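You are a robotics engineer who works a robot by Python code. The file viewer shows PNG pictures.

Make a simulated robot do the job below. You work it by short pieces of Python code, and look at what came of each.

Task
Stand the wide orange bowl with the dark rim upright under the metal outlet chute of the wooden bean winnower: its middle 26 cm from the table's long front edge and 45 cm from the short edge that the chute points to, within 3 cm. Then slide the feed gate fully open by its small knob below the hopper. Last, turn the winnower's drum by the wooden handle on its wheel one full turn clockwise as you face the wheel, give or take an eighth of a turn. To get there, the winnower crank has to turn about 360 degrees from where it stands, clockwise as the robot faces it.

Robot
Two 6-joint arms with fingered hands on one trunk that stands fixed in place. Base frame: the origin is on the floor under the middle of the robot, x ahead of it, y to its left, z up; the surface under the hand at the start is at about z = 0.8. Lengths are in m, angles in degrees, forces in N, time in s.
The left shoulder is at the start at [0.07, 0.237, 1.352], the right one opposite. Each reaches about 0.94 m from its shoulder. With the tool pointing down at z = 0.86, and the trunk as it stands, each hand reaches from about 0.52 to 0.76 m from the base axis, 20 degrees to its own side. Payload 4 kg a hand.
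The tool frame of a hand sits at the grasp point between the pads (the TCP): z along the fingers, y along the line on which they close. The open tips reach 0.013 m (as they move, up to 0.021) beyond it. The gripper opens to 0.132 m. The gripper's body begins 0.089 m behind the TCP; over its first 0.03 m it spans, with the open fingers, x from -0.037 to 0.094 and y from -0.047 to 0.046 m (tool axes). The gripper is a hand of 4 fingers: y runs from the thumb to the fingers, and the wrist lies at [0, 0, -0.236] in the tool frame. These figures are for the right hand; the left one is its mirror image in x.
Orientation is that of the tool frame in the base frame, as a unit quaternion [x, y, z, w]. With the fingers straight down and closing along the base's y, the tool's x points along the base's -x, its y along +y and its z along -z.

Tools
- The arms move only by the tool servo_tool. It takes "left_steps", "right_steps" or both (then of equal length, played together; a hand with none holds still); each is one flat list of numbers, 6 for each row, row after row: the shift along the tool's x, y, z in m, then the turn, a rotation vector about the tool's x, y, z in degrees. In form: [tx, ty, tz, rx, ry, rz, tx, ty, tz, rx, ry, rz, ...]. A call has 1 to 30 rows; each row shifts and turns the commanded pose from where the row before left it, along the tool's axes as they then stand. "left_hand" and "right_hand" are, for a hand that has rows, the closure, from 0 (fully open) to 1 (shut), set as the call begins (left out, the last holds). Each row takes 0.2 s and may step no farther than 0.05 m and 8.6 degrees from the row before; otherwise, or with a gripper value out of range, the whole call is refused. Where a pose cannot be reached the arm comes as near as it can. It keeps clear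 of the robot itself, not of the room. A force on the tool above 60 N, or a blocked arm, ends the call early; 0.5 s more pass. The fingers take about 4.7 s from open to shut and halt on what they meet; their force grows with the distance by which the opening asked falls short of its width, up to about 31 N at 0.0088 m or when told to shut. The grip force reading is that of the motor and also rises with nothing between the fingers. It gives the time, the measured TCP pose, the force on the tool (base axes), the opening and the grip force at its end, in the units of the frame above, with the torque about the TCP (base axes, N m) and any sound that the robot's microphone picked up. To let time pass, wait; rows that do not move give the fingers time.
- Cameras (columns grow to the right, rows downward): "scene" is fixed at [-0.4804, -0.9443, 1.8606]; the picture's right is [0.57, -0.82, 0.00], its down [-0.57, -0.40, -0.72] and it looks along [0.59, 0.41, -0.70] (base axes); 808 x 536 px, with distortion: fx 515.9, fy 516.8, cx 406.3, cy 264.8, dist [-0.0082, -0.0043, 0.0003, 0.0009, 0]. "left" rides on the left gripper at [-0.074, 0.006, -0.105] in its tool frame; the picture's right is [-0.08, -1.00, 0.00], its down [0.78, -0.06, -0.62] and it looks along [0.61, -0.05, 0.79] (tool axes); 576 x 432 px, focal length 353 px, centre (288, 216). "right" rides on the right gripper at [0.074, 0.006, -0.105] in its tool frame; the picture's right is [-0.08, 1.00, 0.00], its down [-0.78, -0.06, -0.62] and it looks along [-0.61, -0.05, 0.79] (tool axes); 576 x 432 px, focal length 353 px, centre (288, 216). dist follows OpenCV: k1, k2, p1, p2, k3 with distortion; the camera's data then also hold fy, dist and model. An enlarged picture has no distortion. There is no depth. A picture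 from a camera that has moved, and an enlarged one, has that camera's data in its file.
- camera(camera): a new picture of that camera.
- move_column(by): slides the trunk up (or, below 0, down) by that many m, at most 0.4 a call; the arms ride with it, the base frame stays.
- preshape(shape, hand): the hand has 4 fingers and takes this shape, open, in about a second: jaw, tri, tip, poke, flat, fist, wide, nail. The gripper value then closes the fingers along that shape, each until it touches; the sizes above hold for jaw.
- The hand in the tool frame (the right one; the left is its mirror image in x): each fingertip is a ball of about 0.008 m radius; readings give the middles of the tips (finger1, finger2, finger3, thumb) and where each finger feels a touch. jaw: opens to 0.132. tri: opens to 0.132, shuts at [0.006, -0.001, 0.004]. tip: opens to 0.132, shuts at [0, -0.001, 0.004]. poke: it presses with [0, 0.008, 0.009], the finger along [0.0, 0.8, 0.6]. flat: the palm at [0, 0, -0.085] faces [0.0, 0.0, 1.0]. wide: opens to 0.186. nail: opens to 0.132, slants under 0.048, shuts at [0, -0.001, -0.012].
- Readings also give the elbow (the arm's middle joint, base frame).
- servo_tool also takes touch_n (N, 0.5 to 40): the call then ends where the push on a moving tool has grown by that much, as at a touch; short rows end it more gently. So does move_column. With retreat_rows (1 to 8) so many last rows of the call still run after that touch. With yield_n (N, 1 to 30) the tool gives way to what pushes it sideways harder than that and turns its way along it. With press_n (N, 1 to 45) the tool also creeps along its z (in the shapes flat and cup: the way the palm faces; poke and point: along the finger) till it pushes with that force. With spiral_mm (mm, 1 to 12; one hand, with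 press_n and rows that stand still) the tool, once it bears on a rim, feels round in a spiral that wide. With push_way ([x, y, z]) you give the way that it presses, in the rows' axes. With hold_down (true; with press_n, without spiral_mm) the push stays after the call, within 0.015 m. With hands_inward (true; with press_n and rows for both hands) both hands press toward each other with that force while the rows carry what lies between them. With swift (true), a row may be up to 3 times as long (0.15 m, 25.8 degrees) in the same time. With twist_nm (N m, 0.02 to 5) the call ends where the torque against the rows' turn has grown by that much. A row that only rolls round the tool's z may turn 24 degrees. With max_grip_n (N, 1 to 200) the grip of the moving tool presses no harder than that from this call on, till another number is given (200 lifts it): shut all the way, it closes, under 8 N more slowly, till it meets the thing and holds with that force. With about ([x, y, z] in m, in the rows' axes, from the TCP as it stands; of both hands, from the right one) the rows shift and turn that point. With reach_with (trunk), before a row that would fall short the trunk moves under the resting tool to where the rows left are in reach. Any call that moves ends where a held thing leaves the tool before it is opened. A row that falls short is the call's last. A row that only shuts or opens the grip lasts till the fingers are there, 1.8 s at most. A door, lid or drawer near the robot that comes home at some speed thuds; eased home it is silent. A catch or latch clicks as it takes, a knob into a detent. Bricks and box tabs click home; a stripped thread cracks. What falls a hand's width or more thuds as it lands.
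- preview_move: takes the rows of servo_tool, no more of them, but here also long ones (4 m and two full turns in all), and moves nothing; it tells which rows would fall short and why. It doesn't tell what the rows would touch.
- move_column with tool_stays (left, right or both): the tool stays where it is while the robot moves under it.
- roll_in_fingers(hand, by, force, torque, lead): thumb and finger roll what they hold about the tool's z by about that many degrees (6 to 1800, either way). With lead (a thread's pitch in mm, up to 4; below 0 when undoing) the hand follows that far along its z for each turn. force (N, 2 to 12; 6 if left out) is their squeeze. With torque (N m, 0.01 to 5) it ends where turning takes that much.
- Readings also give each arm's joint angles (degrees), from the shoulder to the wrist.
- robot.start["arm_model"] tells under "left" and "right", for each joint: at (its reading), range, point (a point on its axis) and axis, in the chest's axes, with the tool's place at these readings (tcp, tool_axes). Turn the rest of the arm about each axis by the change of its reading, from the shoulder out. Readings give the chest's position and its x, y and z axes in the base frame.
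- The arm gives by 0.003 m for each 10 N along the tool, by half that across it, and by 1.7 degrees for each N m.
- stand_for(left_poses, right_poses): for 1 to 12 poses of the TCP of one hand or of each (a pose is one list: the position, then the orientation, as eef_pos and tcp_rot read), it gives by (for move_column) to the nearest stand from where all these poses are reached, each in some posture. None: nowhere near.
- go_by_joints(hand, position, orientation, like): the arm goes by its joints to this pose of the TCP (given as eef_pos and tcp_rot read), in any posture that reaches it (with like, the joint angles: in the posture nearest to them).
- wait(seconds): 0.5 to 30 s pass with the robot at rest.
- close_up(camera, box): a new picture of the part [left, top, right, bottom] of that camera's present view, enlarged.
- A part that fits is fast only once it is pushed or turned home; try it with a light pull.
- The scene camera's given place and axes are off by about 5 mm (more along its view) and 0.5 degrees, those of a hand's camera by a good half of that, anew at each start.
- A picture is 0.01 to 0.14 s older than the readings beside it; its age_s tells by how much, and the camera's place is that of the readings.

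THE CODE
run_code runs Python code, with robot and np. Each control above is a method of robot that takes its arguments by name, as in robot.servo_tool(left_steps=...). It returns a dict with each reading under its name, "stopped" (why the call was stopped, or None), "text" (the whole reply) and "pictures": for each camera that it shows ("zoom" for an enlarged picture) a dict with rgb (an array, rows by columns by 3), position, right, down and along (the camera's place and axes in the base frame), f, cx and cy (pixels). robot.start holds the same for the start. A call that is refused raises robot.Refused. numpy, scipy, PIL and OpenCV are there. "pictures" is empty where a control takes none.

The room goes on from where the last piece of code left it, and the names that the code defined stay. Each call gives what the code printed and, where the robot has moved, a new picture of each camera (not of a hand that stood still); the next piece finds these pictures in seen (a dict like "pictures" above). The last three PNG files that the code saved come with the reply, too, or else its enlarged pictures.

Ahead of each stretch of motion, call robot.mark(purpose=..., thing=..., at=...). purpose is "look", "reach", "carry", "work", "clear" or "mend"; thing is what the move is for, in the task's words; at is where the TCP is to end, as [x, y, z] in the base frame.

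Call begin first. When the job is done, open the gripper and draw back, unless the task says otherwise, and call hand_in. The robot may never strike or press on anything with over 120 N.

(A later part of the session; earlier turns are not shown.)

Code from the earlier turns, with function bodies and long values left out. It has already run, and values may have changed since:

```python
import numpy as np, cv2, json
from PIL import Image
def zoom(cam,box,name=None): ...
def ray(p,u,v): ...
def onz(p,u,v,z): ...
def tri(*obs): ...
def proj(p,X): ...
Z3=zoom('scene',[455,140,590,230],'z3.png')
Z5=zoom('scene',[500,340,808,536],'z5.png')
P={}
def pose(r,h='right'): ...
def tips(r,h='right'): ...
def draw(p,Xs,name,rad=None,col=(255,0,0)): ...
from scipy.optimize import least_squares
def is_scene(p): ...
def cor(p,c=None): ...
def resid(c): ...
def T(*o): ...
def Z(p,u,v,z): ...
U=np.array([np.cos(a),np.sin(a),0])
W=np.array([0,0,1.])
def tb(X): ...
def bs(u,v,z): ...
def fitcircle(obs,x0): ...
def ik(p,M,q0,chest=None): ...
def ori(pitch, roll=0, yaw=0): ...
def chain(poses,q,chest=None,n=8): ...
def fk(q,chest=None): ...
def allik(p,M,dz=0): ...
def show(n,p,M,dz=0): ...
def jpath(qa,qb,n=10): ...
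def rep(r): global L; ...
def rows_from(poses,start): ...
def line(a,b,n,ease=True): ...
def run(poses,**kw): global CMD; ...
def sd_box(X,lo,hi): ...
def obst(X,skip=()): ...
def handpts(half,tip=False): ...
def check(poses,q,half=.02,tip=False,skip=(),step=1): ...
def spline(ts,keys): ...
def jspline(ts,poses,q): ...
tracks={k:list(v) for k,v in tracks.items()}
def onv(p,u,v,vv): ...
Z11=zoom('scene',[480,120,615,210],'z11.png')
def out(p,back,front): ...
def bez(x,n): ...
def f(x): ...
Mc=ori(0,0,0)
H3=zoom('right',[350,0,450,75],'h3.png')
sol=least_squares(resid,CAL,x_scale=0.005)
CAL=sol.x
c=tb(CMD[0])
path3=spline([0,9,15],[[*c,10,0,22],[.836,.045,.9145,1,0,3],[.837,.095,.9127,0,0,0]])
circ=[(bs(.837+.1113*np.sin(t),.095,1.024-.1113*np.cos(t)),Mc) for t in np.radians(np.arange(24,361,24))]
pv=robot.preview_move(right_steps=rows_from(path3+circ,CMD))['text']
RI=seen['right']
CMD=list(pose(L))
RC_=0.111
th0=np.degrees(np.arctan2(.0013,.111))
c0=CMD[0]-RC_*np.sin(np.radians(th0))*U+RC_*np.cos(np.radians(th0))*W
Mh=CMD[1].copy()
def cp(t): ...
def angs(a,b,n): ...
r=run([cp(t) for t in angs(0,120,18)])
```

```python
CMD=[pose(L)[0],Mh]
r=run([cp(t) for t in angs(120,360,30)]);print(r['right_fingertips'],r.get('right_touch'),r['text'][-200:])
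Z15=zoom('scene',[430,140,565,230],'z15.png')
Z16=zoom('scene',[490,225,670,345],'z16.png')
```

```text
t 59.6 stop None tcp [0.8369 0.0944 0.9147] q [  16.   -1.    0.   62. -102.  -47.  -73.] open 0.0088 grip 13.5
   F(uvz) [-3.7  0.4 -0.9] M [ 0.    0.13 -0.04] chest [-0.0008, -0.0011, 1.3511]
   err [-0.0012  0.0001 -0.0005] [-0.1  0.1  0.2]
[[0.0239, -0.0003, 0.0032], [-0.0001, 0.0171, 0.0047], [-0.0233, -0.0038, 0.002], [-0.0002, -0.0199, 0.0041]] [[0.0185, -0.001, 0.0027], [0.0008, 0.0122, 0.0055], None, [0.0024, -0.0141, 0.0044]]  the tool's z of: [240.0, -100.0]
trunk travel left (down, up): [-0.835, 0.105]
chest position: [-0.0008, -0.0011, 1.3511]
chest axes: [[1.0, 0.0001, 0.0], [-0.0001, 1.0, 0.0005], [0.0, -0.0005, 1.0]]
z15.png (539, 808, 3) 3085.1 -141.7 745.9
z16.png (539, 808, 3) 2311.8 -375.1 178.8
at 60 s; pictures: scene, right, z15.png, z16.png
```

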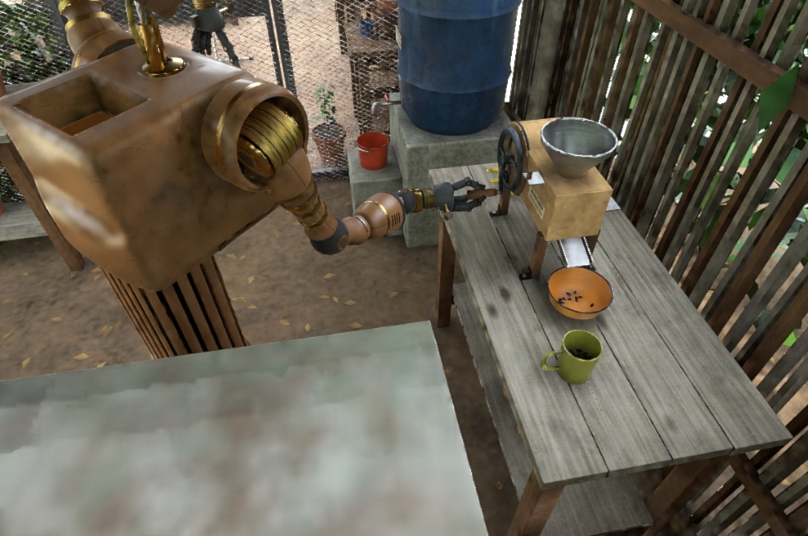

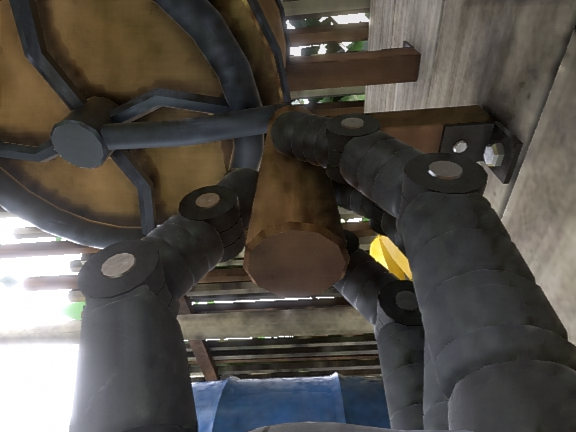

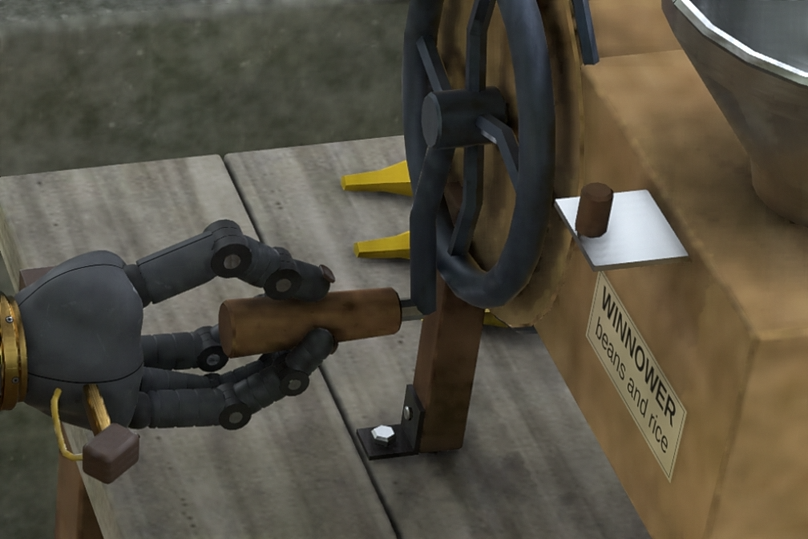

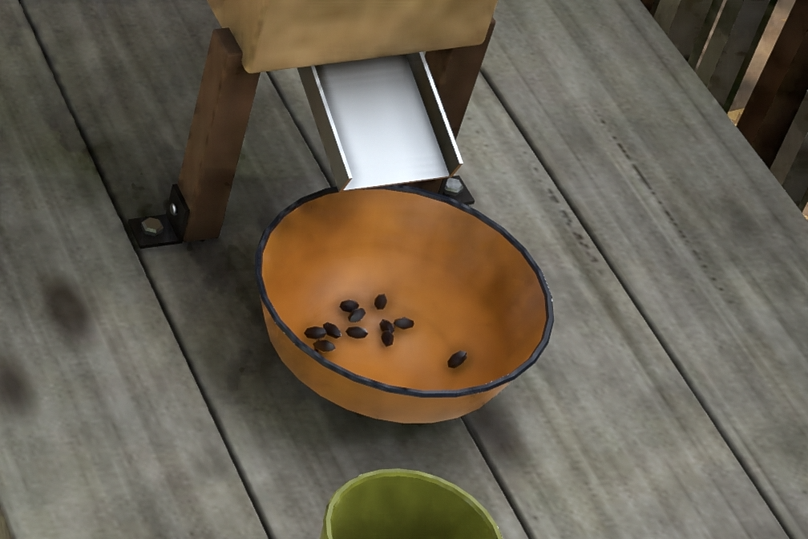

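```python
CMD=list(pose(L))
robot.mark(purpose='clear',thing='wooden handle on the wheel',at=bs(.80,-.05,.95).tolist())
r=run([tuple(CMD)],right_hand=0.64);print(r['right_fingertips'],r.get('right_touch'))
CMD=list(pose(L));c=tb(CMD[0])
path4=spline([0,5,12],[[*c,0,0,0],[.835,.04,.916,1,0,3],[.80,-.05,.95,10,0,24]])
pv=robot.preview_move(right_steps=rows_from(path4,CMD))['text'];print(pv)
if pv.startswith('every row') and r['right_opening']>0.035:
    r=run(path4,right_hand=0.0)
    Z15=zoom('scene',[430,140,565,230],'z15.png')
    Z16=zoom('scene',[490,220,650,400],'z16.png')
```

```text
t 62.0 stop None tcp [0.8376 0.0964 0.9149] q [  16.   -1.    0.   61. -103.  -47.  -73.] open 0.0485 grip 0.0
   F(uvz) [ 0.4 -0.6  0.1] M [-0.01 -0.01  0.01] chest [-0.0005, -0.0005, 1.3511]
   err [0.0007 0.002  0.0002] [-0.  -0.2 -0.1]
[[0.0228, 0.032, 0.0058], [-0.0003, 0.032, 0.005], [-0.0235, 0.0317, 0.0061], [-0.0002, -0.0331, 0.0034]] None
every row is in reach
right fingertips at the last pose, as now bent (base frame): [[0.558, -0.341, 0.917], [0.567, -0.319, 0.917], [0.575, -0.298, 0.917], [0.575, -0.322, 0.981]]
t 65.0 stop None tcp [ 0.7986 -0.0526  0.9489] q [ -15.   -1.    0.  109.  -57.  -25. -123.] open 0.1321 grip 0.0
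   F(uvz) [-0.1  0.1  0.2] M [-0.01 -0.01 -0.02] chest [-0.0001, -0.0001, 1.3511]
   err [-0.0014 -0.0026 -0.0011] [-0.1  0.2 -0.1]
z15.png (539, 808, 3) 3085.1 -141.7 745.9
z16.png (539, 808, 3) 1544.7 -86.7 134.0
at 65 s; pictures: scene, right, z15.png, z16.png
```

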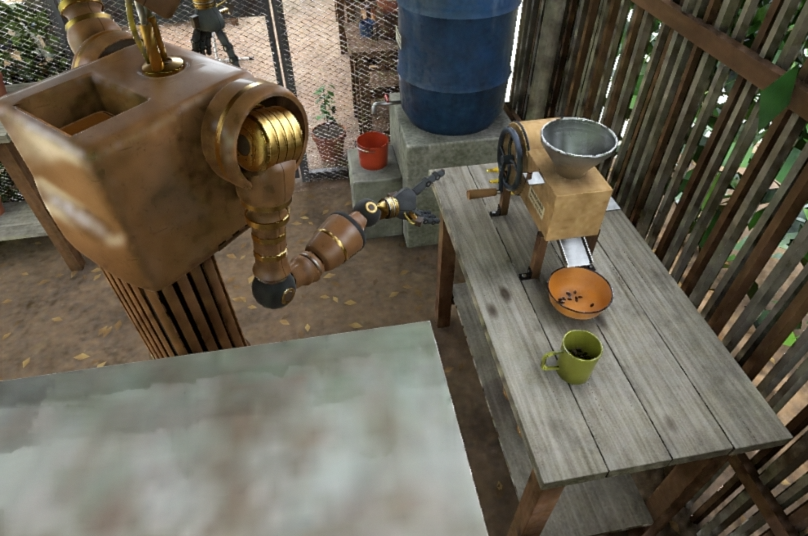

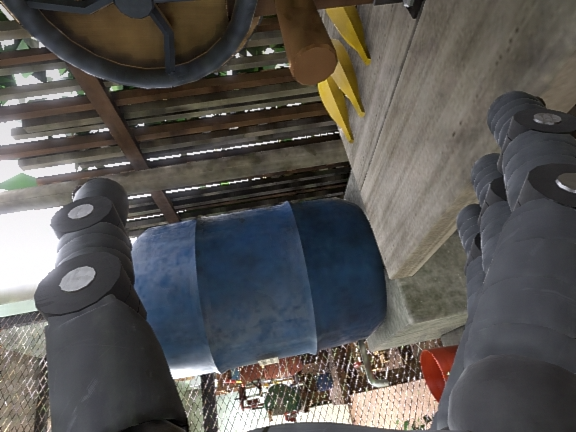

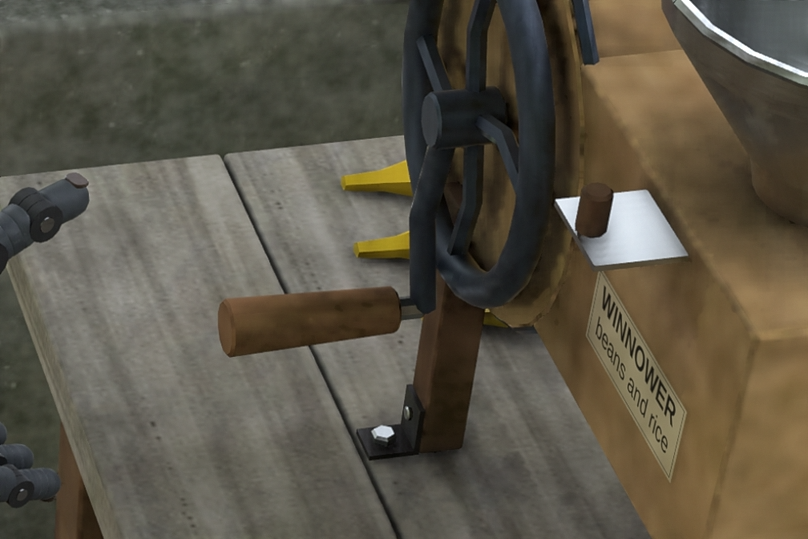

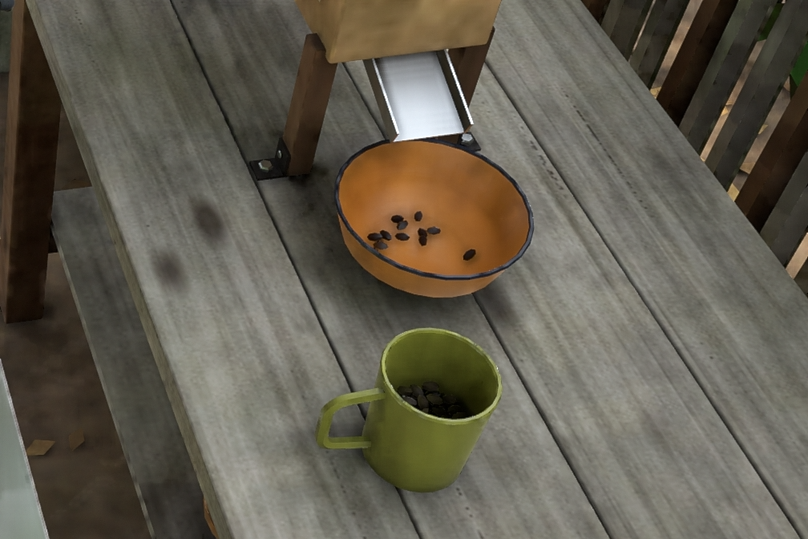

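```python
Q=np.array([tb(Z(Z16,u,v,.865))[:2] for u,v in [(336,190),(360,152),(440,141),(500,168),(532,220),(510,262),(455,278),(400,266),(350,228)]])
s=least_squares(lambda x:np.linalg.norm(Q-x[:2],axis=1)-x[2],[.45,.26,.08]);print('bowl',s.x,'table corner',tb(Z(Z5,112,392,.8)))
h0=tb(onv(Z3,75,324,.0554));h1=tb(onv(Z15,226,328,.0554));print('crank',360+np.degrees((h1[0]-h0[0])/.111))
print('gate out',tb(Z(Z3,470,264,1.09))[1]-tb(Z(Z15,596,267,1.09))[1])
```

```text
bowl [0.4474 0.2613 0.0836] table corner [0.0001 0.0026 0.8   ]
crank 358.6715299037118
gate out 0.010683232968650536
at 65 s; pictures: none, as the robot has not moved
```

```python
def rect(p):
    q=cor(p);us=np.linspace(.685,.61,375);vs=np.linspace(.13,.20,350)
    uv=np.array([[proj(q,bs(u,v,1.0905)) for v in vs] for u in us],np.float32)
    return cv2.remap(p['rgb'],uv[...,0],uv[...,1],cv2.INTER_LINEAR),vs
ims=[]
for p in (Z3,Z11,Z15):
    im,vs=rect(p);ims.append(im);g=im[295:310,:,2].mean(0);k=np.where(g>(g.max()+np.median(g[:40]))/2)[0];print(vs[k[0]].round(4),vs[k[-1]].round(4))
Image.fromarray(np.hstack(ims)).save('gate.png')
```

```text
0.1579 0.1868
0.1513 0.1828
0.1458 0.1864
at 65 s; pictures: gate.png
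```

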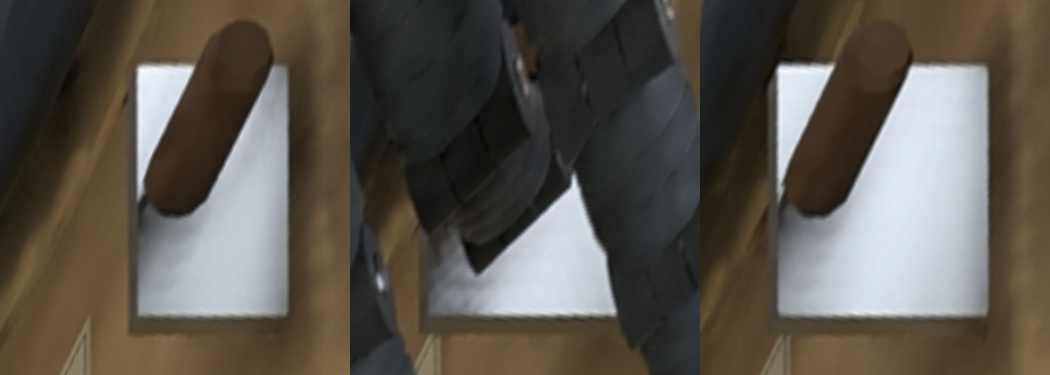

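Request:
hand_in()

```text
Handed in.
```

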